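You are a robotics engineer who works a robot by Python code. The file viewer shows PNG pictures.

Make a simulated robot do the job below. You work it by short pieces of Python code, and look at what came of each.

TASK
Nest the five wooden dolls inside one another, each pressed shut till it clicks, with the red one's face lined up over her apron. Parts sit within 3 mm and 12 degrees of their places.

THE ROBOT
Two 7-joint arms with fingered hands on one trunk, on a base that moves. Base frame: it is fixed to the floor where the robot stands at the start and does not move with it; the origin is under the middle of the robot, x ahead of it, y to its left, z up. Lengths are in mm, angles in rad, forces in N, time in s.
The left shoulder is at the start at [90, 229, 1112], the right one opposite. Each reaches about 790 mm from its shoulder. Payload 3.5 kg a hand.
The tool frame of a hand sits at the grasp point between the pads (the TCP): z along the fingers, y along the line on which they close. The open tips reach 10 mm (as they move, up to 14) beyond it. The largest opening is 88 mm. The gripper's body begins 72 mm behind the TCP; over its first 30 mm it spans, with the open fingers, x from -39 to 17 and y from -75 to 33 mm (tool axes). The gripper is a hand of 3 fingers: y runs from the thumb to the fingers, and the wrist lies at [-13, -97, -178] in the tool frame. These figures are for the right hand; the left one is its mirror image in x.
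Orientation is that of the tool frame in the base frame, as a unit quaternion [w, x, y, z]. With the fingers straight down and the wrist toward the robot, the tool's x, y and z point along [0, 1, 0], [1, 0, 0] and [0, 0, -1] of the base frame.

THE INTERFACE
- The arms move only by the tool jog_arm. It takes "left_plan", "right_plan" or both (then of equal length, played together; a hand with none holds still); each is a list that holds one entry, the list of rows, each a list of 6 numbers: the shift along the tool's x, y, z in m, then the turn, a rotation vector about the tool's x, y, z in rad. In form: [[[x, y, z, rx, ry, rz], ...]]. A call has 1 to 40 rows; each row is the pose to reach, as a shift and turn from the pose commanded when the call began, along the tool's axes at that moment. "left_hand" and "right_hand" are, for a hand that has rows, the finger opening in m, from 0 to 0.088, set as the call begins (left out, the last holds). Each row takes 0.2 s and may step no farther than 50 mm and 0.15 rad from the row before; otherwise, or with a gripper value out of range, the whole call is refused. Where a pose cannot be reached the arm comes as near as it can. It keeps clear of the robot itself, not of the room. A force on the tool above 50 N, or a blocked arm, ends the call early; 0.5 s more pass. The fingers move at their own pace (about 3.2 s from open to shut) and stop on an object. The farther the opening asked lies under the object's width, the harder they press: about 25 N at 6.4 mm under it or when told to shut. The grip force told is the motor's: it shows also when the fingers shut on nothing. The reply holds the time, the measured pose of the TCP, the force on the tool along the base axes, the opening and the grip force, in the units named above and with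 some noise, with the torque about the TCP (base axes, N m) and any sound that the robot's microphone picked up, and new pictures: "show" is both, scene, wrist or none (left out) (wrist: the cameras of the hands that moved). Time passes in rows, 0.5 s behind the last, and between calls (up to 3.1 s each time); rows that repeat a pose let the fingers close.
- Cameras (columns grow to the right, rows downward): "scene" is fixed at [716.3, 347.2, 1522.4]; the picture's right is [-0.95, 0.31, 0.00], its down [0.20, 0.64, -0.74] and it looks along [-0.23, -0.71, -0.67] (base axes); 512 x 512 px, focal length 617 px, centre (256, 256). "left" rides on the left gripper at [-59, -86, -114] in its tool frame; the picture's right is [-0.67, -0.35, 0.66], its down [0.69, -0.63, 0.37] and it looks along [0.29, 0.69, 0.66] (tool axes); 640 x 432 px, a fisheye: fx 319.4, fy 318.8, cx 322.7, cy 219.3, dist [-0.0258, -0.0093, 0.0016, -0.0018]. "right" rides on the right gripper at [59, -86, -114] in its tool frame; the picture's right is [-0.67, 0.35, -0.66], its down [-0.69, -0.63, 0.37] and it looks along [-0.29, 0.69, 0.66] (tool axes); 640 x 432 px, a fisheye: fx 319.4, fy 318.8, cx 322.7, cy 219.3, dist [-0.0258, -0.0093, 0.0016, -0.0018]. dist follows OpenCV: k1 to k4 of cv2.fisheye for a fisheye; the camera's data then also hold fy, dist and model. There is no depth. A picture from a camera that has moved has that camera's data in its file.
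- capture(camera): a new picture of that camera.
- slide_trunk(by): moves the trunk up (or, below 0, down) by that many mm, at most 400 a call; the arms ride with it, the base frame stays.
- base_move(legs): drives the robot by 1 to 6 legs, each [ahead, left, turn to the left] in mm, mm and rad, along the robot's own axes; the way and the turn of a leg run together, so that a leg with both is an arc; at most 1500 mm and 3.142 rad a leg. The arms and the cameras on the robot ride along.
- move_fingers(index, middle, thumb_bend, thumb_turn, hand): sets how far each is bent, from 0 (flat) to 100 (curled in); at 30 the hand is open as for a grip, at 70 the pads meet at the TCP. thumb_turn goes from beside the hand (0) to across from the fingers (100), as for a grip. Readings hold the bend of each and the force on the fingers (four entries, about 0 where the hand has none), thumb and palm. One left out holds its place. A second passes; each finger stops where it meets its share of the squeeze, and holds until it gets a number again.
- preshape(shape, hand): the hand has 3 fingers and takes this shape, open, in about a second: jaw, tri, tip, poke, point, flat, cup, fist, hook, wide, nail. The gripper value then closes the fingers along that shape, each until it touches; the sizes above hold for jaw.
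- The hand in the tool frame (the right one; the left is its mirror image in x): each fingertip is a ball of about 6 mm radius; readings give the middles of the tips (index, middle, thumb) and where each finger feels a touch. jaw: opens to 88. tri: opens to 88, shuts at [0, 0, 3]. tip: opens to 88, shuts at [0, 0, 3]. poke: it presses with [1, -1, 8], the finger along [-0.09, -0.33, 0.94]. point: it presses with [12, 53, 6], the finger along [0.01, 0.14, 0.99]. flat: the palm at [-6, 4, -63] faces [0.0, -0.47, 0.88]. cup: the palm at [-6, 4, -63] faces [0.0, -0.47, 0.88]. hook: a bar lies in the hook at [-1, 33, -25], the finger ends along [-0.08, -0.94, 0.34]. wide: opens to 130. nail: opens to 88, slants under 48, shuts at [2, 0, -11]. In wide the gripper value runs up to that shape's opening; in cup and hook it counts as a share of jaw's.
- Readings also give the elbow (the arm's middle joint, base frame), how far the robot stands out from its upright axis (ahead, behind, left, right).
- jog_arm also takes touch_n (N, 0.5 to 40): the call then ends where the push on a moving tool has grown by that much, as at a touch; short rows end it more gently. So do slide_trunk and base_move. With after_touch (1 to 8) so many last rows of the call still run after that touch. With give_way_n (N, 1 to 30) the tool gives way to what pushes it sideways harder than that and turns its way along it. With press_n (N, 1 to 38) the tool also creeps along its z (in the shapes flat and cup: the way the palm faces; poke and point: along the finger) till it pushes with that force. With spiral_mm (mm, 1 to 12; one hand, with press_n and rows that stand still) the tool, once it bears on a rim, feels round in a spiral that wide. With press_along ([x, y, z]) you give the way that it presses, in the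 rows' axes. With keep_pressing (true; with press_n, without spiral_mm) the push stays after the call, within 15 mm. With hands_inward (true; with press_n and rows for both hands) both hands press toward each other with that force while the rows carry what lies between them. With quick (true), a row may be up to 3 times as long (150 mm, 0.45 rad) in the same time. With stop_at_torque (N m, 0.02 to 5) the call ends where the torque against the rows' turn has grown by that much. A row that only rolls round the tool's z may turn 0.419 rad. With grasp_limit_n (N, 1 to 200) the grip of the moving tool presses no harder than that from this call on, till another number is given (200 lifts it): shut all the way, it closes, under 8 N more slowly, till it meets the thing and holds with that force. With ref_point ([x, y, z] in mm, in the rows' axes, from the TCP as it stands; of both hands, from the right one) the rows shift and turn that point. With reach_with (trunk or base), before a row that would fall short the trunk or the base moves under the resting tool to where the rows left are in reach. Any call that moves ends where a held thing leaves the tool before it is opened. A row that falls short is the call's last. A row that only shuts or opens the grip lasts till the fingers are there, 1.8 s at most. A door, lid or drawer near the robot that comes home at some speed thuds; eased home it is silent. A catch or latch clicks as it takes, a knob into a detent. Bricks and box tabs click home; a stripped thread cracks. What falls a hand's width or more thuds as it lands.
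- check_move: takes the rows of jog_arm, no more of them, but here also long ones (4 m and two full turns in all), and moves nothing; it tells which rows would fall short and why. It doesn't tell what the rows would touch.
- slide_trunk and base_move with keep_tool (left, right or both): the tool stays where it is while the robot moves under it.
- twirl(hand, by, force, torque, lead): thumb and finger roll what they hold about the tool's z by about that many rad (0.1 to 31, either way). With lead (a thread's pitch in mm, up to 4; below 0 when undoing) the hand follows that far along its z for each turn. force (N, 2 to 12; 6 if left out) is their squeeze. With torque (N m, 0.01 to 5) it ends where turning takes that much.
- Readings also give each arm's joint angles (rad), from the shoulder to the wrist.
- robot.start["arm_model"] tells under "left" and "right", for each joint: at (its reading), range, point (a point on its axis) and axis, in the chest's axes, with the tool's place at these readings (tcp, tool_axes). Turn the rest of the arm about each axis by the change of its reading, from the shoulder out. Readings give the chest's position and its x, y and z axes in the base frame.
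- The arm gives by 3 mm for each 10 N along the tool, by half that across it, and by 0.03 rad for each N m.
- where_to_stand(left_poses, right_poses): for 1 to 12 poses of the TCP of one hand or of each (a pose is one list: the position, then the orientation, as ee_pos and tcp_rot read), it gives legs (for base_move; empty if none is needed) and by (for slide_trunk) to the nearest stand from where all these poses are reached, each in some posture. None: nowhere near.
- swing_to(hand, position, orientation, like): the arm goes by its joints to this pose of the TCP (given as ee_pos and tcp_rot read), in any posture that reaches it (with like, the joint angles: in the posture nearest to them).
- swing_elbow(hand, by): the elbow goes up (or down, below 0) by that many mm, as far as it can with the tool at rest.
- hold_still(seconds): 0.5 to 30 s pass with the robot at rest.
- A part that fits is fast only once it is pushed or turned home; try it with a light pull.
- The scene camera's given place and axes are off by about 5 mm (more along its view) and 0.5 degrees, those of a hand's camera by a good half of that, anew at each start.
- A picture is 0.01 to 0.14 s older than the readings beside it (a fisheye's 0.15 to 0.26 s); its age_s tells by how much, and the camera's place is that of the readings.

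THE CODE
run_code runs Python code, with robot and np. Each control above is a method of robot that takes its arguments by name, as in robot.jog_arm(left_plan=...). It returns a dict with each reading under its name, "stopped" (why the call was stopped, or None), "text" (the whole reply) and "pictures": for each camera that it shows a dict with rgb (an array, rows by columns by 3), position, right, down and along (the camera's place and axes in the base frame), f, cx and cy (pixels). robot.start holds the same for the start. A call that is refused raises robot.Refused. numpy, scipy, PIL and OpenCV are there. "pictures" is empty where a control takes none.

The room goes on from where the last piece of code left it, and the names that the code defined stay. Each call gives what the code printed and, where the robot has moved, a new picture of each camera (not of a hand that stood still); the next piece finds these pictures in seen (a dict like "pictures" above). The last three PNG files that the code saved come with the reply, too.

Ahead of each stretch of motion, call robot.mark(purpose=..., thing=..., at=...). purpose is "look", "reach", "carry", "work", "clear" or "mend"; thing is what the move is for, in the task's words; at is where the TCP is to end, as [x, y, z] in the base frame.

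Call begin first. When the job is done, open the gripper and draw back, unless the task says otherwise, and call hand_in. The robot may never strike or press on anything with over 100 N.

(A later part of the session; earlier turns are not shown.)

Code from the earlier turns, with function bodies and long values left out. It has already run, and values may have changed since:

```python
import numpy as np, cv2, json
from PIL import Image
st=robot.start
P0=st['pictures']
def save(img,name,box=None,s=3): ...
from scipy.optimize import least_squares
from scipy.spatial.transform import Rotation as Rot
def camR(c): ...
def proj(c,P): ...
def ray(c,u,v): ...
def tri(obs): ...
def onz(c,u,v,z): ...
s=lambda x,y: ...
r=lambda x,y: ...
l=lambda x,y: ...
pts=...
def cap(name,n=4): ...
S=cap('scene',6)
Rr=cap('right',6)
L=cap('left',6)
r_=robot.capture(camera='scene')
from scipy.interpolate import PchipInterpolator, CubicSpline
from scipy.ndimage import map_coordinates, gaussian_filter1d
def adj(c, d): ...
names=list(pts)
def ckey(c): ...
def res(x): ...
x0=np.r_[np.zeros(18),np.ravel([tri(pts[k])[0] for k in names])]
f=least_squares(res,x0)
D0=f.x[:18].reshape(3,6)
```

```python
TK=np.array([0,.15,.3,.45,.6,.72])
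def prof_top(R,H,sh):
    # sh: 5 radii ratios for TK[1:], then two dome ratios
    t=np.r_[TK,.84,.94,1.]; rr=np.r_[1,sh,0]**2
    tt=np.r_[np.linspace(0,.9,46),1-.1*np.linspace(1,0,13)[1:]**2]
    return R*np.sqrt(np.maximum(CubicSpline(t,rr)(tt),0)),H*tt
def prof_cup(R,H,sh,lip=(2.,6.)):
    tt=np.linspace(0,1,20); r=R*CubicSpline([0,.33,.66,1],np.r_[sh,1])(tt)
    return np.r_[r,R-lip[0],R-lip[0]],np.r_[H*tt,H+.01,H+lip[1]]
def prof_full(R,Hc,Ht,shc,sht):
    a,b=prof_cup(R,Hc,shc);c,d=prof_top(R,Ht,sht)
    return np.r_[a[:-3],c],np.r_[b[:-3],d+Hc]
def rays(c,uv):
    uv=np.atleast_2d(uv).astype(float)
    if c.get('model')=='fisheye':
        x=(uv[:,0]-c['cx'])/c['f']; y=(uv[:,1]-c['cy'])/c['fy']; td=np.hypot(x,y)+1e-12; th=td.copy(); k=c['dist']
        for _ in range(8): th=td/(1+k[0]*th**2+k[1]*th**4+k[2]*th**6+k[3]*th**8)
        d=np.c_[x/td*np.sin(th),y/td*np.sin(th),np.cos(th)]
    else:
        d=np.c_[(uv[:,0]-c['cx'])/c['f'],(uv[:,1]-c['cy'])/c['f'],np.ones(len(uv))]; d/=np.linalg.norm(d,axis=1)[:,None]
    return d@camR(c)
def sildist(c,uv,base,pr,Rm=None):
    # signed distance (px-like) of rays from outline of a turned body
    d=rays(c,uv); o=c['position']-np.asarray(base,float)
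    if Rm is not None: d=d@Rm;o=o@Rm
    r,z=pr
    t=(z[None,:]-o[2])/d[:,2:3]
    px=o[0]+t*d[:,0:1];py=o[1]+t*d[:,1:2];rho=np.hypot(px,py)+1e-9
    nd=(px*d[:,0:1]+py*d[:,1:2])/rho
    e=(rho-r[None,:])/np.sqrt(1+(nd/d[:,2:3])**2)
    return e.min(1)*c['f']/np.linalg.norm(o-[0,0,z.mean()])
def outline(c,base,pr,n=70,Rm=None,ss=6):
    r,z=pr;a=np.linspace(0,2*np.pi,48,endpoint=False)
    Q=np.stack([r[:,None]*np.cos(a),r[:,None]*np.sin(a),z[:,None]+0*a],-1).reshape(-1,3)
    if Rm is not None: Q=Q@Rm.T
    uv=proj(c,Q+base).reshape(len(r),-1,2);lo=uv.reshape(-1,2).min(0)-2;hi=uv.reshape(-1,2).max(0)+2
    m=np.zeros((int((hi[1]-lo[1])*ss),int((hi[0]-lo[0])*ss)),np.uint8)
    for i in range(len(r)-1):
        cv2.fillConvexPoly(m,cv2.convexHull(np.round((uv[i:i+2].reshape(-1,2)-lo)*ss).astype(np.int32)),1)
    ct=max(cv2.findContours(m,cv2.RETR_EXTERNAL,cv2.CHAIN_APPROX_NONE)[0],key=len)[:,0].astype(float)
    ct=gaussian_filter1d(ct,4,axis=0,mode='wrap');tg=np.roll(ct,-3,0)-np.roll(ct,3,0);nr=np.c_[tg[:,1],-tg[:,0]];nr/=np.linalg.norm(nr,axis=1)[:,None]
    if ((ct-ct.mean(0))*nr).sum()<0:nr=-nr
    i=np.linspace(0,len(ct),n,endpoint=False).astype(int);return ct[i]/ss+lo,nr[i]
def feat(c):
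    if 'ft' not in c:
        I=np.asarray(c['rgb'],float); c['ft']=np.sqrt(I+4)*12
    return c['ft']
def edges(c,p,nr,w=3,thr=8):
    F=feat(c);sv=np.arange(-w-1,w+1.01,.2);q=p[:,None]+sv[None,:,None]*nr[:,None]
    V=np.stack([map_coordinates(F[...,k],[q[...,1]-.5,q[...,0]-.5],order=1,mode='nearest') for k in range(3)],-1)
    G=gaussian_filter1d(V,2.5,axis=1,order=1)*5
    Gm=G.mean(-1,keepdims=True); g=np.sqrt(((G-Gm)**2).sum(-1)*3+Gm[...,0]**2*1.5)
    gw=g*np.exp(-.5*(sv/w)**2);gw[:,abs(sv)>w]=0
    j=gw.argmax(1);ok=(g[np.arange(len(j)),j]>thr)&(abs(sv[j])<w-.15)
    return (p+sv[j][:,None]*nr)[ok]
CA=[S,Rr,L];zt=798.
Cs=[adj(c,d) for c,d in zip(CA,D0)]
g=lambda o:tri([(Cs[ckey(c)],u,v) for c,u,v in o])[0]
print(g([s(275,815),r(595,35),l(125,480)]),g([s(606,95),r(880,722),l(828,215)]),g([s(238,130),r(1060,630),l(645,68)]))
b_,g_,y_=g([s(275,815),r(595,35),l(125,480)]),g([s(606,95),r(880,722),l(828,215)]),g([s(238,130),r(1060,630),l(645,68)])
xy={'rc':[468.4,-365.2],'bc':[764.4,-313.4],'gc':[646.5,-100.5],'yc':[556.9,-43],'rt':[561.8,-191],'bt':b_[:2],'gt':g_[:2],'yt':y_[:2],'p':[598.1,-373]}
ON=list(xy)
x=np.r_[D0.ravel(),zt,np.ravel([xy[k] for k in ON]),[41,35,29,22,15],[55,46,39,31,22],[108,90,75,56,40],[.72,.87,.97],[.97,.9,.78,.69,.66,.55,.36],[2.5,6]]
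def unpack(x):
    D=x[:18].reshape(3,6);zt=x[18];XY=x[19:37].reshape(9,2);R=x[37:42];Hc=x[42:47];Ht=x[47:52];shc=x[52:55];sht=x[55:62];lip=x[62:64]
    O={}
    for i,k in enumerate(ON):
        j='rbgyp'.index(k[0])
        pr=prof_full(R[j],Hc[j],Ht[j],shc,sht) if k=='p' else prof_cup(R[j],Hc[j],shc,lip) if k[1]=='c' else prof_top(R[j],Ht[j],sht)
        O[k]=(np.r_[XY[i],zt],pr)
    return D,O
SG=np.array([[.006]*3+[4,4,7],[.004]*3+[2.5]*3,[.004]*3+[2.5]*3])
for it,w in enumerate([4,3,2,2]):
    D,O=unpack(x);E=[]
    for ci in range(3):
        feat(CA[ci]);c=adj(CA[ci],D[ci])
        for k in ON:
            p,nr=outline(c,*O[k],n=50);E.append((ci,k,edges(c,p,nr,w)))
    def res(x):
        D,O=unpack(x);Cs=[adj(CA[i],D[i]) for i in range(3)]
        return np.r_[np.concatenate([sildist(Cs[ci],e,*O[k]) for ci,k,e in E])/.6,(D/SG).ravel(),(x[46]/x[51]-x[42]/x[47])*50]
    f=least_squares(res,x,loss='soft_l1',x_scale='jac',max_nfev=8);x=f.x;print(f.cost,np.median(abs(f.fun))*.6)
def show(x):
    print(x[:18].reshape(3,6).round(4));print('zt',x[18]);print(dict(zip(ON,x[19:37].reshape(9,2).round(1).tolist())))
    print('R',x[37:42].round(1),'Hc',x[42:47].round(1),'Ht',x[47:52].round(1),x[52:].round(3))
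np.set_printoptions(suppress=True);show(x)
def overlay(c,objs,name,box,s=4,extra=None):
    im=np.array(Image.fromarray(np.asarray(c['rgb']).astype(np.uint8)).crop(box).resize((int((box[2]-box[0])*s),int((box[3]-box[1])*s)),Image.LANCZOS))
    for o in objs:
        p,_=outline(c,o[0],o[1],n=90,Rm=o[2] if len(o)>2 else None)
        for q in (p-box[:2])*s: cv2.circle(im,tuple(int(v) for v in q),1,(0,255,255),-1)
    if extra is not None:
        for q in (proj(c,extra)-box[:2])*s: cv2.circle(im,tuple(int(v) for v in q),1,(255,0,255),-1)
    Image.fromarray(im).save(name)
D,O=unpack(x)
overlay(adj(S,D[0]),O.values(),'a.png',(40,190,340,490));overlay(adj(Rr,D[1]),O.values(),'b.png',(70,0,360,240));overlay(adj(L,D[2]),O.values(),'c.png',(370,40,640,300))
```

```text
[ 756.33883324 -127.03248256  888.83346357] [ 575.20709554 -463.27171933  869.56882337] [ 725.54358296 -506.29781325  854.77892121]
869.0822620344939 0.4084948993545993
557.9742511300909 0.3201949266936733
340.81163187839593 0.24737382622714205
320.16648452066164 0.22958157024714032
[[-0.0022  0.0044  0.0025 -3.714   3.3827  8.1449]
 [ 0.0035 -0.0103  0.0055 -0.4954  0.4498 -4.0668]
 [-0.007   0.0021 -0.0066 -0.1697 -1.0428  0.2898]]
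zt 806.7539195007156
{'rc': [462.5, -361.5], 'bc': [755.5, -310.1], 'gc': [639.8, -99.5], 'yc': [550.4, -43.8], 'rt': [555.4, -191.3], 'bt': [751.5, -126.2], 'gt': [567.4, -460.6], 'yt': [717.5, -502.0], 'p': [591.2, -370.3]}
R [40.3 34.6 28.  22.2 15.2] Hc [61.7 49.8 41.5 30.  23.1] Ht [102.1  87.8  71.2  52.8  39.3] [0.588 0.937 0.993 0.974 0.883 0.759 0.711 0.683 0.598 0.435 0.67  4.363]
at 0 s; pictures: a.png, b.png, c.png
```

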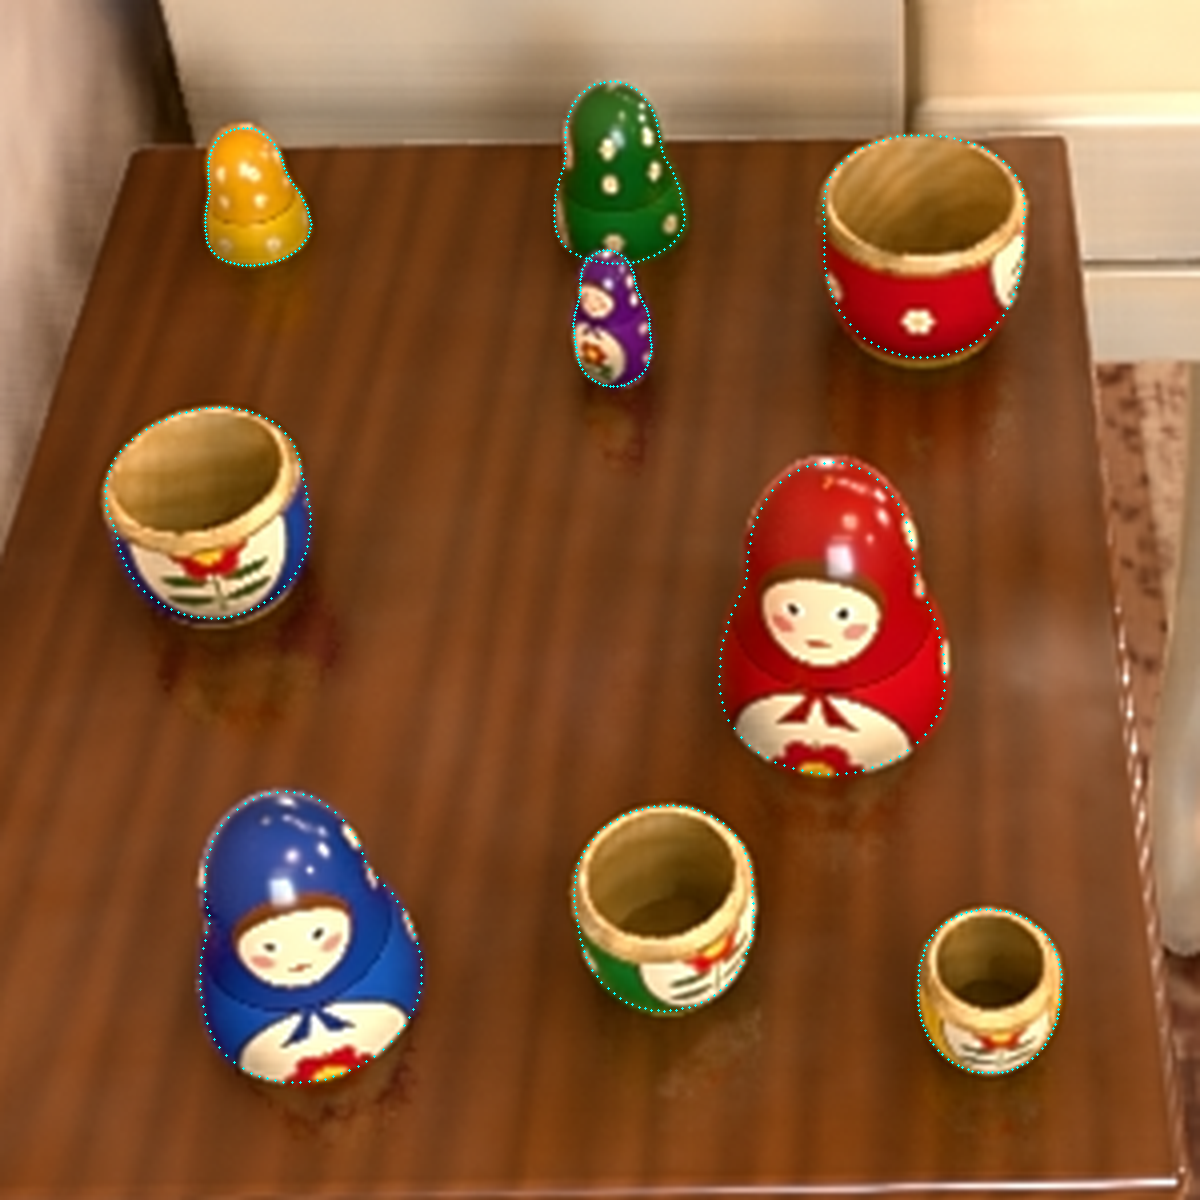

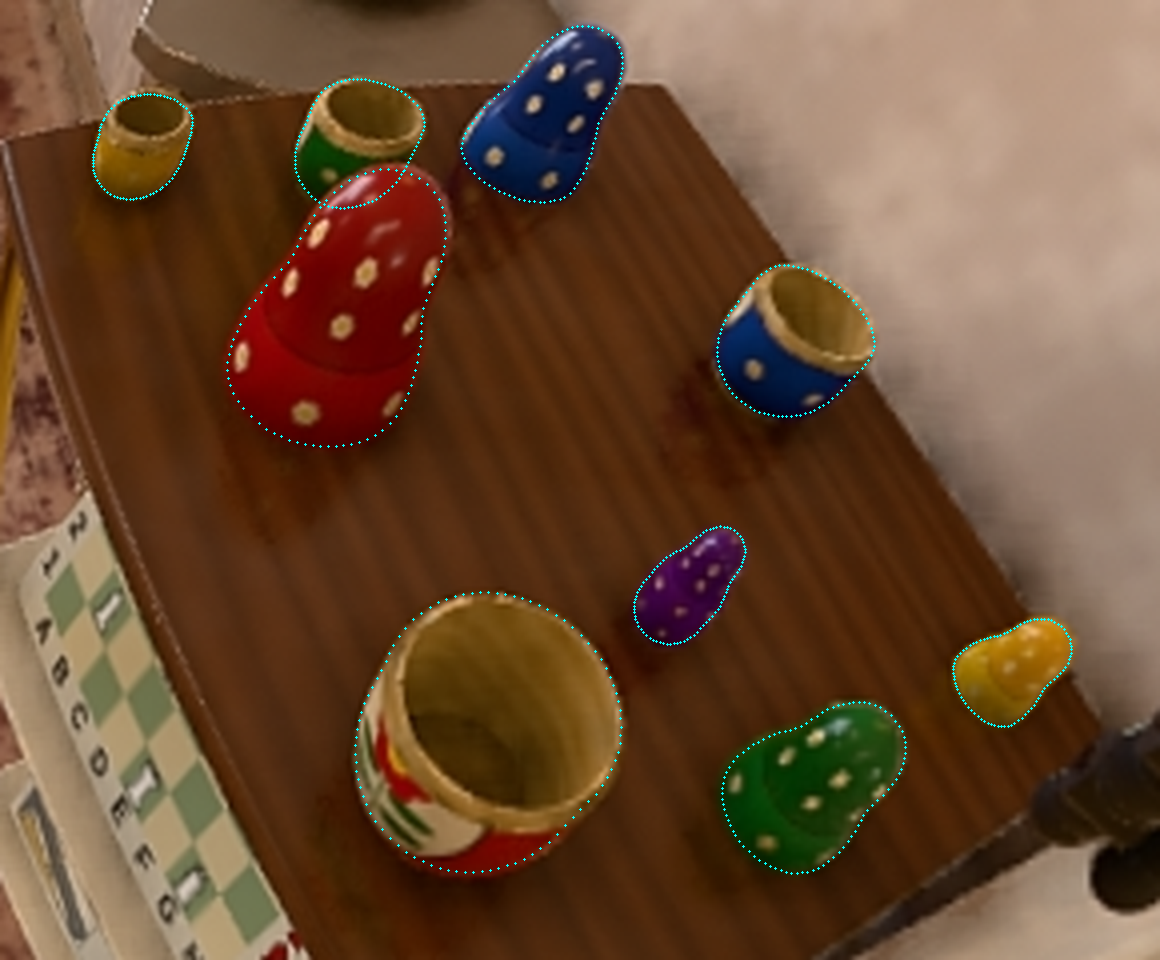

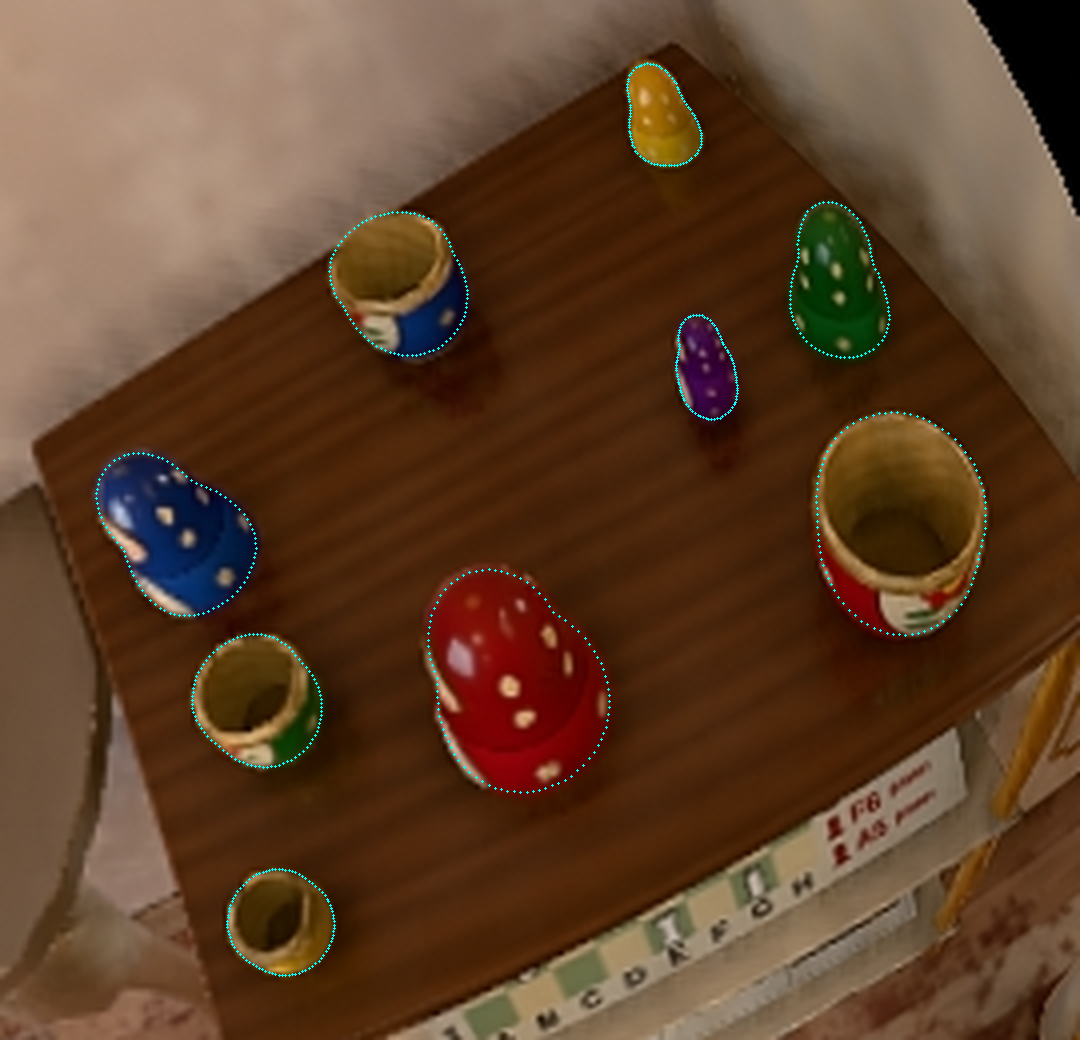

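```python
D,O=unpack(x);cS,cR,cL=[adj(CA[i],D[i]) for i in range(3)]
U=np.array([.955,-.297,0]);V=np.array([.297,.955,0])
uvz=lambda P:np.array([P@U,P@V,P[2]]).round(0)
for nm,o in {'cheek front':[(cS,391,219),(cR,101,378)],'cheek back':[(cS,269,217),(cR,235,294)]}.items():
    X,e=tri(o);print(nm,X.round(),uvz(X),e)
def onv(c,u,v,v0):
    d=ray(c,u,v);return c['position']+d*(v0-c['position']@V)/(d@V)
for v0 in(-340,-380):
    print(v0,[(onv(cS,*p,v0).round(),uvz(onv(cS,*p,v0))) for p in[(278,25),(39,28),(268,186)]])
print('table',[ (onz(cS,*p,806).round(),uvz(onz(cS,*p,806))) for p in [(73,227),(306,224),(335,485)]])
print('bench',[onz(cS,*p,500).round() for p in [(400,182),(436,305),(511,305)]])
print('base',[onz(cL,*p,200).round() for p in [(500,418),(570,366),(610,385)]],[onz(cS,*p,200).round() for p in [(415,495),(450,465)]])
def Ryaw(a):
    return Rot.from_euler('z',a,degrees=True).as_matrix()@np.array([[0,1,0],[1,0,0],[0,0,-1.]])
def quat(R): q=Rot.from_matrix(R).as_quat();return [float(q[3]),*map(float,q[:3])]
def q2R(q): return Rot.from_quat([*q[1:],q[0]]).as_matrix()
poses=[[591,-370,853]+quat(Ryaw(0)),[550,-44,858]+quat(Ryaw(25)),[717,-502,840]+quat(Ryaw(-17)),[640,-100,875]+quat(Ryaw(15)),[567,-461,852]+quat(Ryaw(-17)),[755,-310,897]+quat(Ryaw(0)),[751,-126,862]+quat(Ryaw(5)),[462,-361,990]+quat(Ryaw(0)),[555,-191,872]+quat(Ryaw(-30)),[462,-361,935]+quat(Ryaw(65))]
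print(robot.where_to_stand(right_poses=poses))
for p in poses: print(p[:3],robot.where_to_stand(right_poses=[p])['text'])
save(Rr['rgb'],'a.png',None,2);save(S['rgb'],'b.png',None,2);save(L['rgb'],'c.png',None,2)
```

```text
cheek front [ 207. -424.  803.] [ 324. -344.  803.] [array([-0.5, -0.1]), array([-0.6,  0.2])]
cheek back [ 415. -506.  797.] [ 546. -360.  797.] [array([0.2, 0.1]), array([ 0.3, -0.1])]
-340 [(array([ 415., -485., 1165.]), array([ 540., -340., 1165.])), (array([ 742., -587., 1163.]), array([ 883., -340., 1163.])), (array([ 424., -488.,  882.]), array([ 550., -340.,  882.]))]
-380 [(array([ 401., -523., 1149.]), array([ 538., -380., 1149.])), (array([ 743., -629., 1147.]), array([ 896., -380., 1147.])), (array([ 411., -526.,  854.]), array([ 549., -380.,  854.]))]
table [(array([ 764., -578.,  806.]), array([ 901., -325.,  806.])), (array([ 361., -456.,  806.]), array([ 481., -328.,  806.])), (array([512.,  22., 806.]), array([483., 173., 806.]))]
bench [array([-114., -893.,  500.]), array([  35., -441.,  500.]), array([-126., -389.,  500.])]
base [array([221., 160., 200.]), array([ 218., -132.,  200.]), array([  48., -214.,  200.])] [array([ 176., -176.,  200.]), array([  63., -215.,  200.])]
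{'stopped': None, 'text': 'legs: [[75.0, 0.0, 0.0], [0.0, 0.0, 0.262]]\nby: -100.0', 'legs': [[75.0, 0.0, 0.0], [0.0, 0.0, 0.262]], 'by': -100.0, 'pictures': {}}
[591, -370, 853] legs: []
by: 0.0
[550, -44, 858] legs: []
by: 0.0
[717, -502, 840] legs: [[75.0, -75.0, 0.0]]
by: -100.0
[640, -100, 875] legs: []
by: -100.0
[567, -461, 852] legs: []
by: 0.0
[755, -310, 897] legs: [[150.0, 0.0, 0.0]]
by: 0.0
[751, -126, 862] legs: [[150.0, 0.0, 0.0]]
by: 0.0
[462, -361, 990] legs: []
by: 0.0
[555, -191, 872] legs: []
by: 0.0
[462, -361, 935] legs: []
by: 0.0
at 0 s; pictures: scene, a.png, b.png, c.png
```

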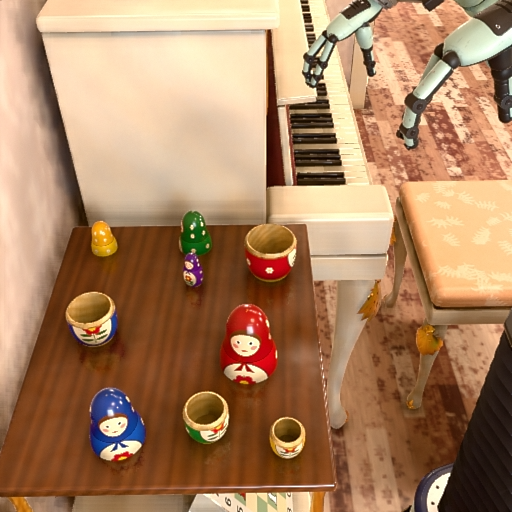

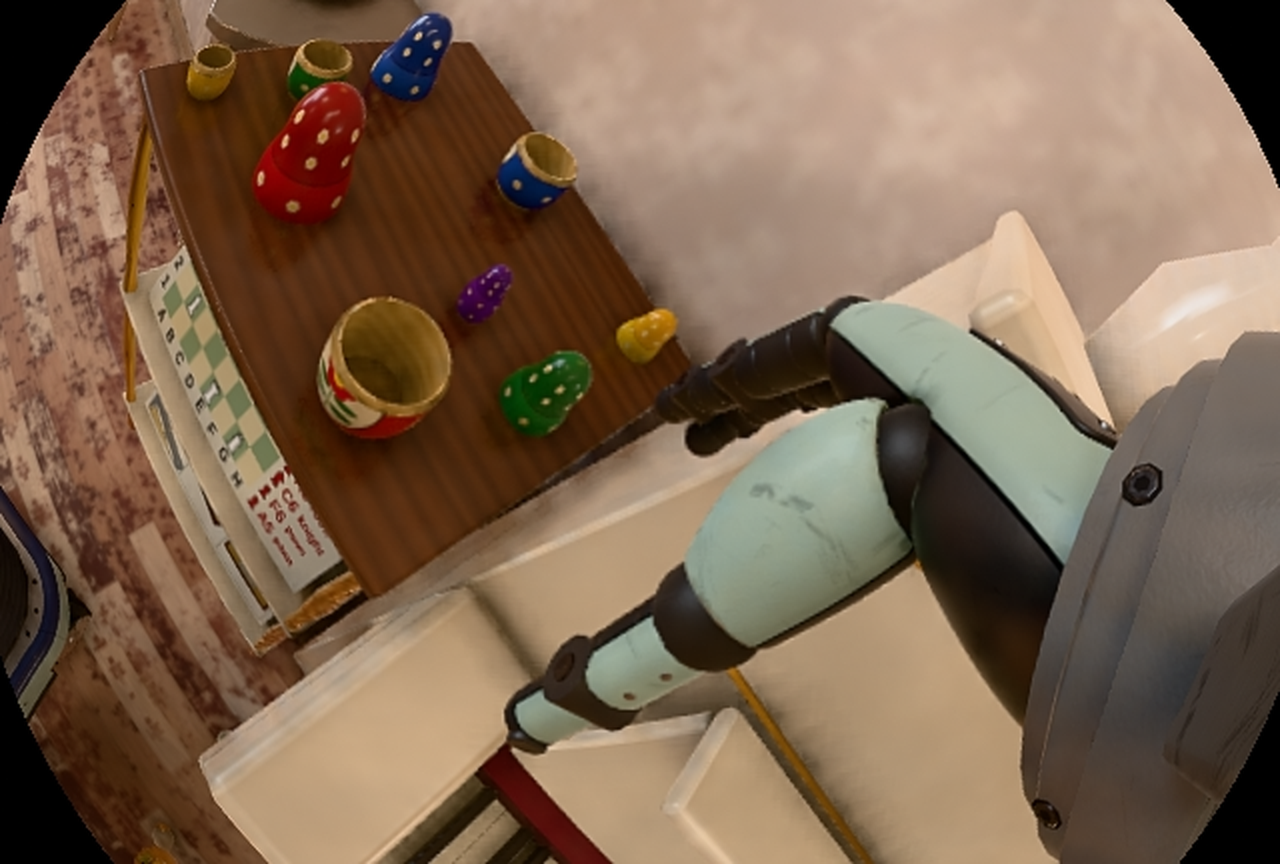

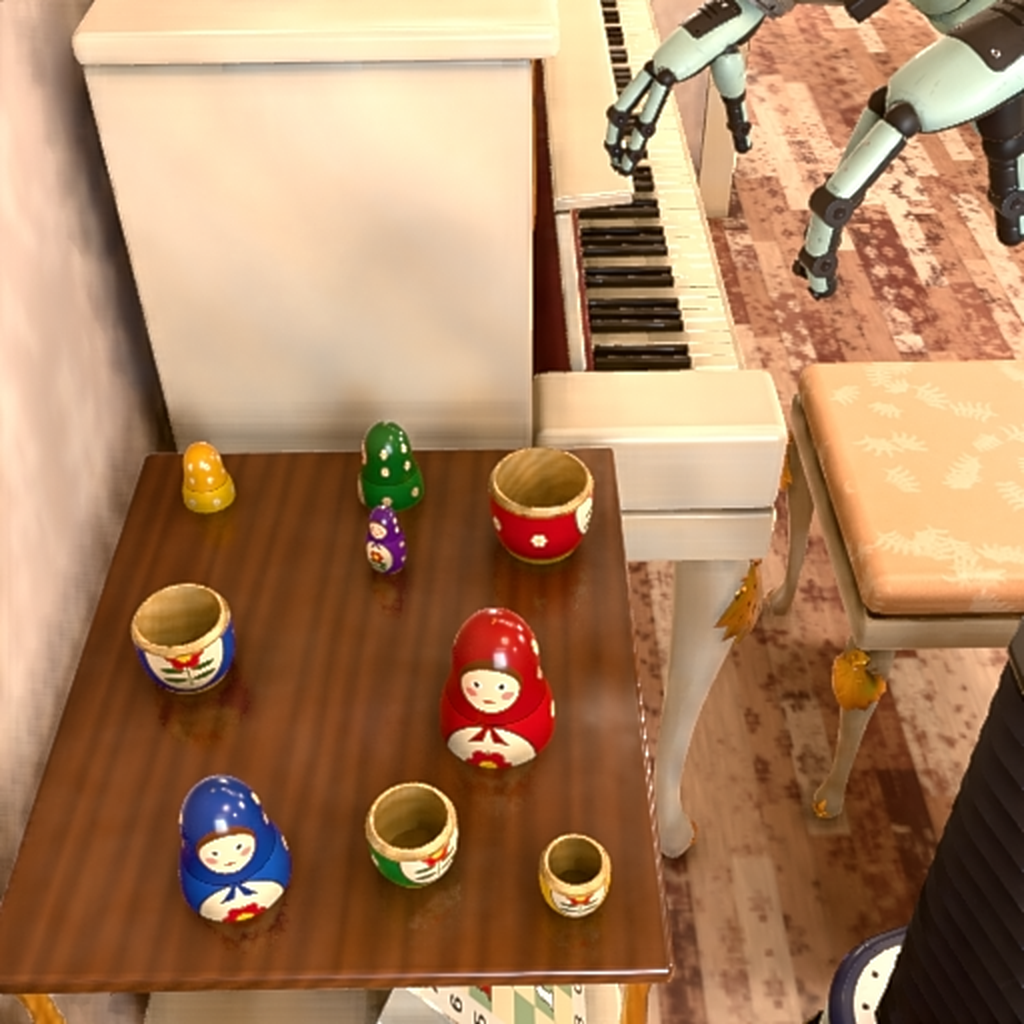

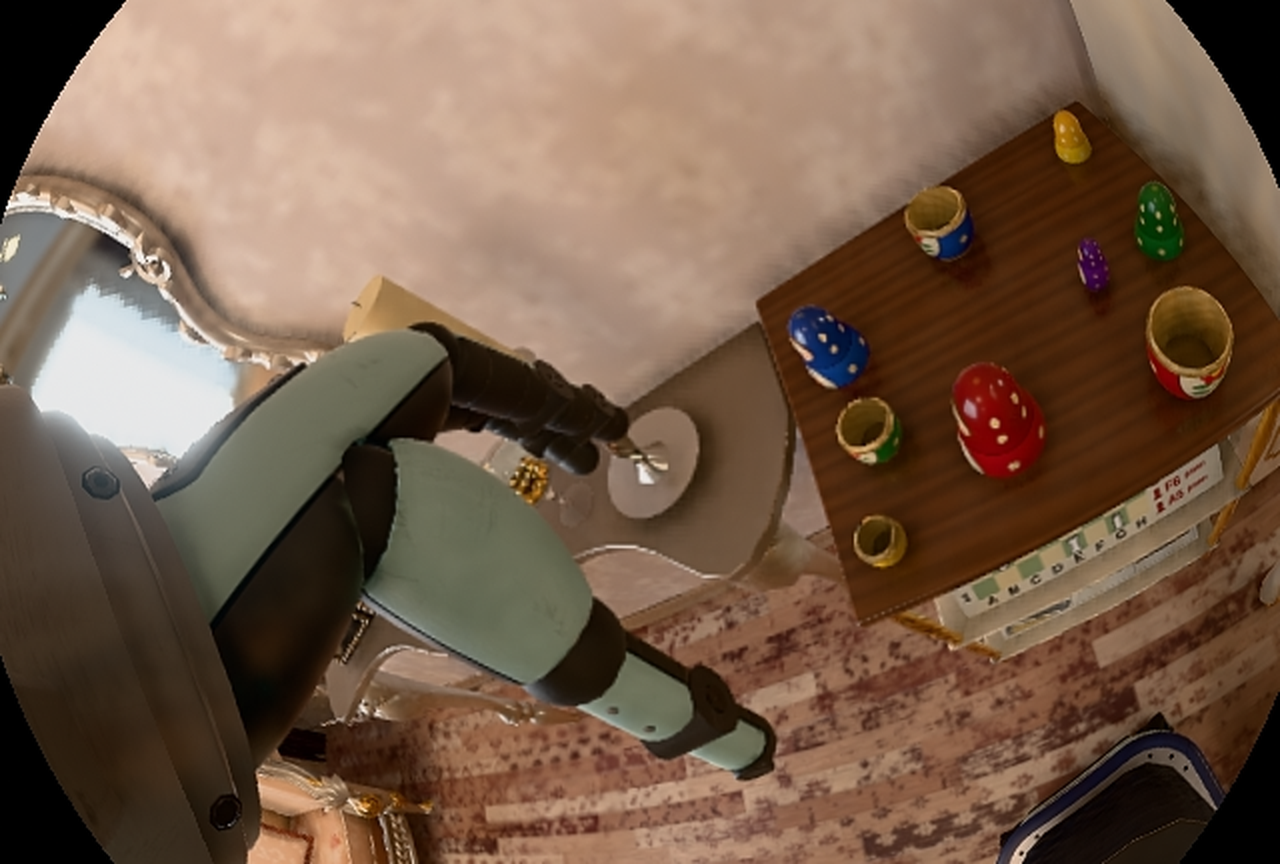

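```python
AM=st['arm_model']['right']
def fk(q,am=AM):
    T=np.eye(4);ps=[]
    for i in range(7):
        p=np.array(am['point'][i]);a=np.array(am['axis'][i]);ps.append((T@np.r_[p,1])[:3])
        R=Rot.from_rotvec(a/np.linalg.norm(a)*(q[i]-am['at'][i])).as_matrix();M=np.eye(4);M[:3,:3]=R;M[:3,3]=p-R@p;T=T@M
    return (T@np.r_[am['tcp'],1])[:3],T[:3,:3]@np.array(am['tool_axes']).T,np.array(ps)
def chest(bx,by,h,dz=0):
    Rz=Rot.from_euler('z',h,degrees=True).as_matrix()
    return Rz@np.array([40,0,1086.+dz])+[bx,by,0],Rz@np.array(st['chest axes']).T
def ik(P,R,ch,q0):
    cp,cRm=ch;Pl=cRm.T@(np.array(P)-cp);Rl=cRm.T@R;rg=np.array(AM['range'])
    def rs(q):
        p,Rq,_=fk(q);return np.r_[p-Pl,Rot.from_matrix(Rq@Rl.T).as_rotvec()*200,(q-q0)*.7]
    f=least_squares(rs,np.clip(q0,rg[:,0]+.03,rg[:,1]-.03),bounds=(rg[:,0]+.02,rg[:,1]-.02));ps=fk(f.x)[2]@cRm.T+cp
    return f.x,np.linalg.norm(f.fun[:6]),ps
def pianod(P):
    P=np.atleast_2d(P);u=P@U;v=P@V
    return np.sqrt(np.maximum(530-u,0)**2+np.maximum(v+345,0)**2+np.maximum(P[:,2]-1165,0)**2).min()
seq=[('p',[591,-370,853],-25),('yc',[550,-44,858],0),('yt',[717,-502,840],-32),('gc',[640,-100,875],0),('gt',[567,-461,852],-35),('gt+',[567,-461,960],-35),('bc',[755,-310,897],-17),('bt',[751,-126,862],0),('rc',[462,-361,990],-25),('rt',[555,-191,872],-60),('rc',[462,-361,935],35)]
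for stand in[(50,20,30),(90,40,20),(150,100,0)]:
    print(stand);q=np.array(AM['at'])
    for n,P,y in seq:
        q,e,ps=ik(P,Ryaw(y),chest(*stand),q);print(' ',n,round(e,1),q.round(2),ps[3].round(),round(pianod(np.linspace(ps[3],ps[5],20))))
print('chair',[onz(cL,*p,z).round() for p in[(215,404),(140,384),(185,430)] for z in(450,800)])
print('dresser',[onz(cL,*p,740).round() for p in[(365,290),(290,280),(325,232)]],'leg',onz(cL,497,330,0).round(),uvz(onz(cL,497,330,0)))
print('bench leg',onz(cS,413,405,0).round(),'piano leg',onz(cS,337,422,0).round())
```

```text
(50, 20, 30)
  p 0.0 [-0.59  0.95  0.87  2.13  1.27 -1.62  1.37] [ 232. -437.  980.] 106
  yc 7.3 [ 0.37  0.77 -0.04  2.49  1.66 -2.84  2.32] [ 410. -279.  866.] 208
  yt 0.0 [-0.05  1.07  0.82  1.27  1.12 -1.5   0.84] [ 356. -396.  953.] 78
  gc 0.0 [ 0.26  1.16  0.11  2.25  1.39 -2.03  1.75] [ 422. -356.  959.] 132
  gt 0.0 [-0.41  0.71  1.08  1.99  1.25 -1.82  1.15] [ 218. -402.  912.] 75
  gt+ 0.0 [-0.59  0.96  1.3   1.98  1.61 -2.01  1.35] [ 233. -441.  994.] 63
  bc 0.0 [ 0.17  1.14  0.53  1.63  1.28 -1.81  1.18] [ 406. -370.  962.] 116
  bt 0.0 [ 0.46  0.97  0.16  1.79  1.19 -1.88  1.26] [ 448. -301.  922.] 191
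  rc 0.0 [-0.76  0.78  1.56  2.49  2.03 -2.2   1.57] [ 160. -436. 1001.] 154
  rt 20.6 [-1.13  1.88  1.06  2.31  1.79 -1.9   2.98] [ 408. -377. 1173.] 110
  rc 0.0 [-0.23  0.62  1.55  2.19  2.75 -2.81  0.82] [ 234. -375.  877.] 61
(90, 40, 20)
  p 0.0 [-0.51  1.09  0.72  2.18  1.27 -1.59  1.42] [ 234. -449.  994.] 99
  yc 0.0 [-1.01  2.43  0.98  2.45  1.24 -1.44  2.54] [ 479. -290. 1202.] 214
  yt 0.0 [-1.13  1.96  0.59  1.27  1.72 -0.52  1.06] [ 387. -407. 1165.] 75
  gc 0.0 [-0.91  2.25  0.86  2.2   1.24 -1.12  2.04] [ 447. -337. 1204.] 160
  gt 0.0 [-1.13  1.3   0.93  2.    1.21 -1.04  1.49] [ 213. -460. 1126.] 57
  gt+ 0.0 [-1.13  1.24  1.3   2.02  1.59 -1.39  1.36] [ 196. -458. 1130.] 59
  bc 0.0 [-1.13  2.02  1.    1.6   1.52 -0.91  1.37] [ 407. -389. 1177.] 99
  bt 0.0 [-1.13  2.37  0.98  1.71  1.35 -0.84  1.61] [ 474. -310. 1184.] 190
  rc 5.6 [-1.13  0.94  1.56  2.49  1.86 -1.63  1.39] [ 112. -439. 1107.] 150
  rt 10.6 [-0.34  2.55  0.17  2.38  1.78 -1.29  2.98] [ 428. -273. 1288.] 248
  rc 47.6 [ 0.38  2.55 -1.57  2.05  0.44  1.05  0.55] [ 307. -343. 1308.] 16
(150, 100, 0)
  p 0.0 [-1.13  1.88  0.93  2.03  1.15 -0.89  1.59] [ 260. -424. 1169.] 107
  yc 13.5 [-1.13  2.55  1.19  2.44  1.16 -1.33  2.31] [ 431. -320. 1188.] 170
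  yt 0.1 [-1.13  2.52  0.32  1.07  2.66 -0.31  0.33] [ 418. -342. 1173.] 91
  gc 0.0 [-0.93  2.55  0.96  2.14  1.21 -0.97  1.95] [ 421. -314. 1218.] 181
  gt 0.0 [-1.12  1.76  0.88  1.88  1.24 -0.83  1.45] [ 225. -430. 1161.] 67
  gt+ 0.0 [-1.05  1.64  1.2   1.89  1.61 -1.23  1.26] [ 194. -430. 1157.] 67
  bc 0.0 [-1.13  2.4   1.03  1.47  1.63 -0.78  1.21] [ 400. -353. 1185.] 135
  bt 30.6 [-1.13  2.55  1.09  1.75  1.28 -0.71  1.51] [ 431. -322. 1185.] 168
  rc 0.0 [-1.13  1.3   1.49  2.42  1.77 -1.42  1.29] [  94. -410. 1141.] 159
  rt 4.9 [-0.73  2.55  0.74  2.32  1.74 -1.54  2.98] [ 406. -309. 1246.] 195
  rc 0.0 [-0.14  0.93  0.99  2.13  2.4  -2.18  0.31] [ 174. -395.  926.] 61
chair [array([ 845., 1308.,  450.]), array([639., 751., 800.]), array([1417., 2524.,  450.]), array([ 987., 1492.,  800.]), array([ 803., 1743.,  450.]), array([ 613., 1016.,  800.])]
dresser [array([678., 137., 740.]), array([864., 328., 740.]), array([903., 158., 740.])] leg [536.  27.   0.] [504. 185.   0.]
bench leg [ -35. -498.    0.] piano leg [ 197. -515.    0.]
at 0 s; pictures: none, as the robot has not moved
```

```python
def unwrap(c,base,pr,a0=0,a1=360,ppd=4,ppm=3,Rm=None):
    r,z=pr;zz=np.arange(z.max(),0,-1/ppm);rr=np.interp(zz,z,r);a=np.radians(np.arange(a0,a1,1/ppd))
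    Q=np.stack([rr[:,None]*np.cos(a),rr[:,None]*np.sin(a),zz[:,None]+0*a],-1)
    N=np.stack([np.cos(a)+0*rr[:,None],np.sin(a)+0*rr[:,None],-np.gradient(rr,zz)[:,None]+0*a],-1)
    if Rm is not None:Q=Q@Rm.T;N=N@Rm.T
    Q=Q+base;uv=proj(c,Q.reshape(-1,3)).reshape(*Q.shape[:2],2).astype(np.float32)-.5
    im=cv2.remap(np.asarray(c['rgb'],np.float32),uv[...,0],uv[...,1],cv2.INTER_CUBIC)
    im[((c['position']-Q)*N).sum(-1)<0]=0;im=np.ascontiguousarray(np.clip(im,0,255).astype(np.uint8))
    for d in range(int(np.ceil(a0/10)*10),int(a1),10):
        X=int((d-a0)*ppd);cv2.line(im,(X,0),(X,8),(0,255,255),1);cv2.line(im,(X,im.shape[0]-6),(X,im.shape[0]),(0,255,255),1)
        if d%20==0:cv2.putText(im,str(d),(X-12,20),0,.4,(0,255,255))
    return im
Image.fromarray(np.vstack([unwrap(cS,*O['rt'],0,240,5)]+[unwrap(c,*O['rc'],0,240,5) for c in(cS,cR,cL)])).save('a.png')
```

```text
at 0 s; pictures: a.png
```

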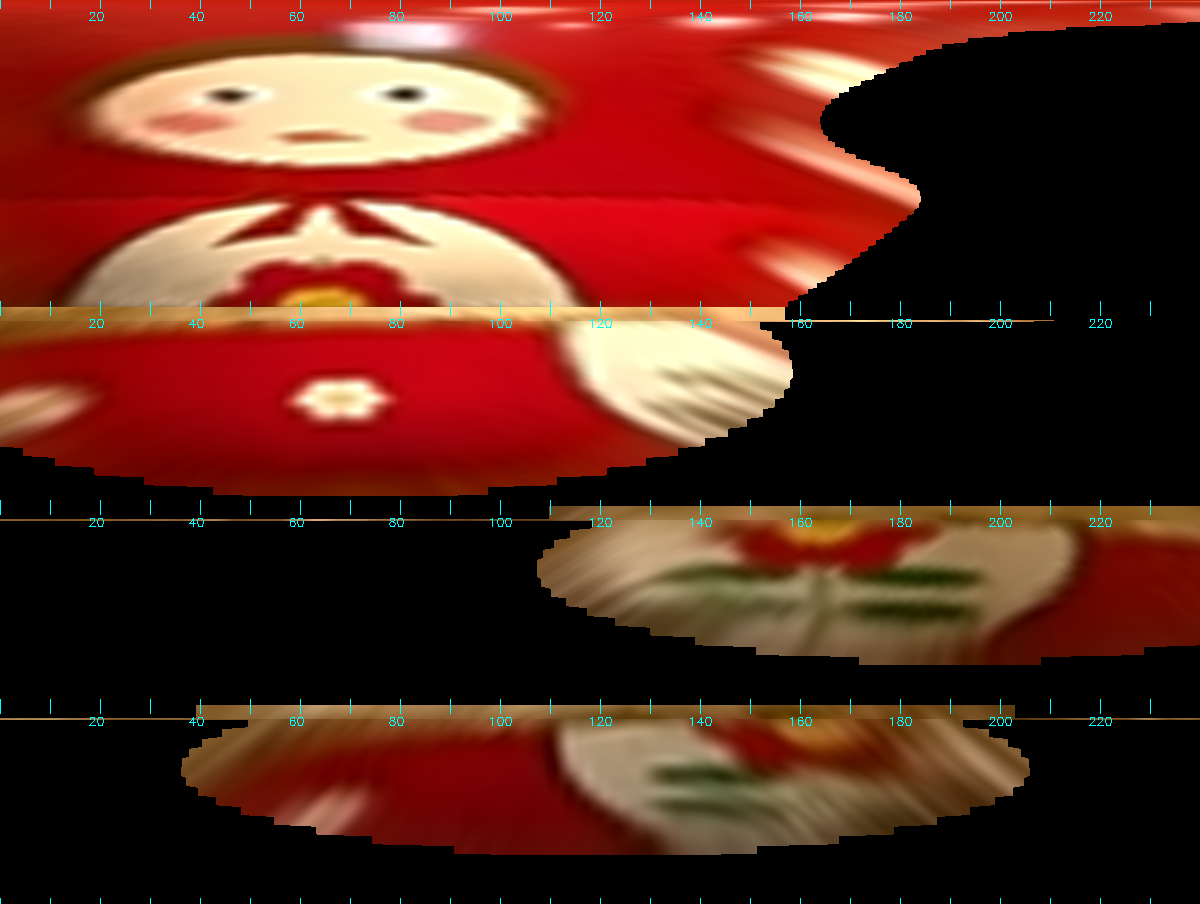

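```python
cmd={'right':[np.array(st['right_ee_pos'],float),q2R(st['right_tcp_rot'])],'left':[np.array(st['left_ee_pos'],float),q2R(st['left_tcp_rot'])]}
def row(P,R,hand='right'):
    P0_,R0=cmd[hand];return [*map(float,R0.T@(np.array(P)-P0_)/1000),*map(float,Rot.from_matrix(R0.T@R).as_rotvec())]
def emu(P,y,stand):
    Rz=Rot.from_euler('z',stand[2],degrees=True).as_matrix()
    return Rz.T@(np.array(P,float)-[stand[0],stand[1],0]),Ryaw(y-stand[2])
for stand in[(0,0,0),(40,0,25),(100,20,10)]:
    for nm,sq in{'red':[([462,-361,1000],-25),([555,-191,980],-65),([555,-191,872],-65),([555,-191,1030],-65),([462,-361,1030],34),([462,-361,935],34)],
      'far':[([591,-370,853],-25),([717,-502,840],-32),([717,-502,950],-32),([755,-310,990],-10),([755,-310,897],-10),([751,-126,862],5),([751,-126,1000],5)]}.items():
        r_=robot.check_move(right_plan=[[row(*emu(P,y,stand)) for P,y in sq]]);print(stand,nm,{k:v for k,v in r_.items() if k!='pictures'})
```

```text
(0, 0, 0) red {'stopped': None, 'text': 'every row is in reach\nright fingertips at the last pose, as now bent (base frame): [[499.0, -329.0, 933.0], [508.0, -340.0, 932.0], [420.0, -388.0, 934.0]]', 'every row is in reach': '', 'right fingertips at the last pose, as now bent (base frame)': [[499.0, -329.0, 933.0], [508.0, -340.0, 932.0], [420.0, -388.0, 934.0]]}
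(0, 0, 0) far {'stopped': None, 'text': 'every row is in reach\nright fingertips at the last pose, as now bent (base frame): [[799.0, -117.0, 997.0], [802.0, -131.0, 996.0], [701.0, -130.0, 998.0]]', 'every row is in reach': '', 'right fingertips at the last pose, as now bent (base frame)': [[799.0, -117.0, 997.0], [802.0, -131.0, 996.0], [701.0, -130.0, 998.0]]}
(40, 0, 25) red {'stopped': None, 'text': 'right hand would fall short: row 2, 3, 4, 5 (row 2: joint 4 at its end (1 is at the shoulder); short by 186.0 mm and 0.663 rad; another posture of the arm reaches the last pose; with reach_with the robot looks for a place from which the rows are in reach)\nright fingertips at the last pose, as now bent (base frame): [[277.0, -492.0, 933.0], [280.0, -506.0, 933.0], [180.0, -512.0, 935.0]]', 'right hand would fall short': 'row 2, 3, 4, 5 (row 2: joint 4 at its end (1 is at the shoulder); short by 186.0 mm and 0.663 rad; another posture of the arm reaches the last pose; with reach_with the robot looks for a place from which the rows are in reach)', 'right fingertips at the last pose, as now bent (base frame)': [[277.0, -492.0, 933.0], [280.0, -506.0, 933.0], [180.0, -512.0, 935.0]]}
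(40, 0, 25) far {'stopped': None, 'text': 'every row is in reach\nright fingertips at the last pose, as now bent (base frame): [[638.0, -427.0, 998.0], [634.0, -440.0, 997.0], [544.0, -397.0, 999.0]]', 'every row is in reach': '', 'right fingertips at the last pose, as now bent (base frame)': [[638.0, -427.0, 998.0], [634.0, -440.0, 997.0], [544.0, -397.0, 999.0]]}
(100, 20, 10) red {'stopped': None, 'text': 'right hand would fall short: row 1, 2, 3, 4 (row 1: joint 4 at its end (1 is at the shoulder); short by 11.0 mm and 0.07 rad; another posture of the arm reaches the last pose; with reach_with the robot looks for a place from which the rows are in reach)\nright fingertips at the last pose, as now bent (base frame): [[332.0, -413.0, 933.0], [339.0, -425.0, 932.0], [244.0, -457.0, 934.0]]', 'right hand would fall short': 'row 1, 2, 3, 4 (row 1: joint 4 at its end (1 is at the shoulder); short by 11.0 mm and 0.07 rad; another posture of the arm reaches the last pose; with reach_with the robot looks for a place from which the rows are in reach)', 'right fingertips at the last pose, as now bent (base frame)': [[332.0, -413.0, 933.0], [339.0, -425.0, 932.0], [244.0, -457.0, 934.0]]}
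(100, 20, 10) far {'stopped': None, 'text': 'every row is in reach\nright fingertips at the last pose, as now bent (base frame): [[665.0, -256.0, 998.0], [664.0, -270.0, 997.0], [566.0, -252.0, 999.0]]', 'every row is in reach': '', 'right fingertips at the last pose, as now bent (base frame)': [[665.0, -256.0, 998.0], [664.0, -270.0, 997.0], [566.0, -252.0, 999.0]]}
at 0 s; pictures: scene
```

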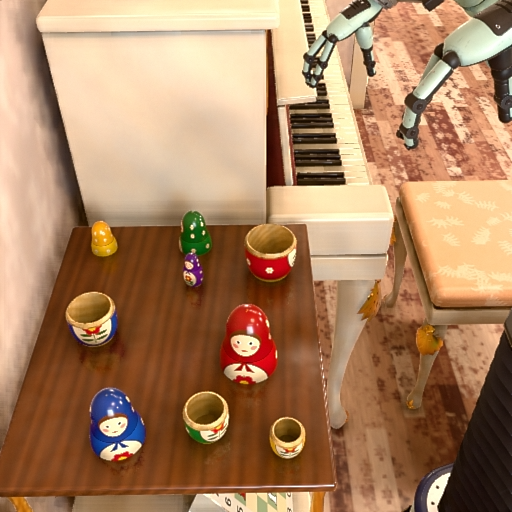

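```python
sqA=[([591,-370,930],-25),([591,-370,853],-25),([591,-370,990],-25),([550,-44,990],15),([550,-44,858],15),([550,-44,970],15),([717,-502,950],-30),([717,-502,840],-30),([717,-502,980],-30),([640,-100,980],15),([567,-461,960],-35),([567,-461,852],-35)]
sqB=[([755,-310,990],-10),([755,-310,897],-10),([751,-126,862],5),([751,-126,1010],5),([462,-361,1010],-20),([555,-191,980],-68),([555,-191,872],-68),([555,-191,1030],-68),([462,-361,1030],31),([462,-361,935],31)]
for stand in[(0,0,0),(40,70,0),(10,40,10),(-20,20,18),(20,80,10)]:
    print(stand)
    for sq in(sqA,sqB):
        print('  ',robot.check_move(right_plan=[[row(*emu(P,y,stand)) for P,y in sq]])['text'].split('\n')[0][:200])
    out=[]
    for P,y in sqA+sqB:
        q,e,ps=ik(P,Ryaw(y),chest(*stand),np.array([-.5,1.4,1.2,1.8,1.8,-1.6,1.2]));out.append((round(e),round(float(q[3]),2),round(float(q[6]),1),round(pianod(np.linspace(ps[3],ps[5],20)))))
    print('  ',out)
```

```text
(0, 0, 0)
   every row is in reach
   every row is in reach
   [(0, 1.61, 1.6, 96), (0, 1.59, 1.7, 100), (0, 1.58, 1.5, 102), (72, 1.98, 1.4, 146), (106, 2.06, 1.7, 141), (74, 2.0, 1.5, 145), (0, 0.61, 0.7, 88), (87, 1.18, 1.3, 42), (0, 0.57, 0.7, 88), (81, 1.74, 1.1, 138), (0, 1.56, 1.5, 52), (0, 1.55, 1.7, 55), (0, 0.75, 0.7, 183), (0, 0.8, 0.7, 178), (0, 0.78, 0.7, 263), (139, 1.55, 1.1, 129), (0, 2.13, 1.6, 142), (69, 1.86, 2.8, 145), (88, 1.93, 2.8, 139), (67, 1.81, 2.8, 156), (0, 1.9, 0.2, 80), (0, 2.05, 0.5, 67)]
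(40, 70, 0)
   every row is in reach
   every row is in reach
   [(0, 1.69, 1.4, 114), (0, 1.67, 1.6, 116), (0, 1.66, 1.3, 117), (10, 1.99, 1.4, 169), (43, 2.09, 1.7, 161), (12, 2.02, 1.5, 166), (0, 0.65, 0.6, 88), (68, 1.08, 0.9, 87), (0, 0.61, 0.6, 88), (19, 1.68, 1.0, 165), (0, 1.58, 1.3, 66), (0, 1.56, 1.5, 69), (0, 1.0, 0.7, 196), (0, 1.03, 0.7, 192), (0, 1.17, 0.7, 266), (80, 1.47, 1.0, 165), (0, 2.16, 1.4, 149), (14, 1.84, 2.9, 166), (35, 1.94, 2.9, 161), (11, 1.78, 3.0, 176), (0, 1.88, 0.2, 79), (0, 1.98, 0.2, 67)]
(10, 40, 10)
   every row is in reach
   every row is in reach
   [(0, 1.77, 1.5, 103), (0, 1.74, 1.7, 104), (0, 1.74, 1.4, 103), (0, 1.99, 1.5, 183), (14, 2.03, 1.8, 168), (0, 2.0, 1.6, 180), (11, 0.66, 0.4, 89), (44, 1.0, 0.6, 93), (9, 0.56, 0.4, 89), (0, 1.63, 1.1, 170), (0, 1.67, 1.4, 57), (0, 1.73, 1.3, 58), (0, 1.08, 0.8, 180), (25, 1.1, 0.8, 158), (77, 1.48, 1.3, 166), (0, 1.19, 0.9, 265), (0, 2.22, 1.5, 145), (0, 1.82, 2.9, 205), (7, 1.86, 3.0, 168), (0, 1.77, 2.8, 221), (0, 1.94, 0.4, 77), (0, 2.04, 0.3, 67)]
(-20, 20, 18)
   every row is in reach
   every row is in reach
   [(0, 1.78, 1.5, 97), (0, 1.83, 1.4, 99), (0, 1.75, 1.5, 97), (0, 1.98, 1.5, 177), (0, 1.99, 1.8, 182), (0, 2.0, 1.6, 175), (10, 0.65, 0.4, 91), (0, 0.73, 0.6, 88), (7, 0.56, 0.4, 90), (0, 1.63, 1.1, 168), (0, 1.69, 1.4, 54), (0, 1.71, 1.4, 55), (0, 1.06, 0.8, 176), (9, 0.95, 0.6, 183), (52, 1.35, 1.2, 191), (0, 1.18, 0.9, 264), (0, 2.22, 1.5, 144), (0, 1.83, 2.8, 217), (0, 1.83, 2.9, 201), (0, 1.78, 2.8, 233), (0, 1.95, 0.5, 77), (0, 2.04, 0.3, 67)]
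(20, 80, 10)
   every row is in reach
   every row is in reach
   [(0, 1.74, 1.3, 117), (0, 1.7, 1.5, 120), (0, 1.71, 1.3, 116), (0, 2.07, 1.4, 192), (0, 2.08, 1.8, 190), (0, 2.08, 1.5, 189), (21, 0.67, 0.3, 98), (0, 0.57, 0.4, 88), (18, 0.57, 0.3, 96), (0, 1.69, 1.0, 185), (0, 1.6, 1.3, 67), (0, 1.64, 1.2, 68), (0, 1.06, 0.7, 199), (17, 1.02, 0.6, 191), (54, 1.43, 1.1, 201), (0, 1.26, 0.9, 275), (0, 2.16, 1.3, 150), (0, 1.9, 2.8, 227), (0, 1.9, 2.9, 208), (0, 1.85, 2.7, 244), (0, 1.85, 0.3, 79), (0, 1.94, 0.2, 67)]
at 0 s; pictures: scene
```

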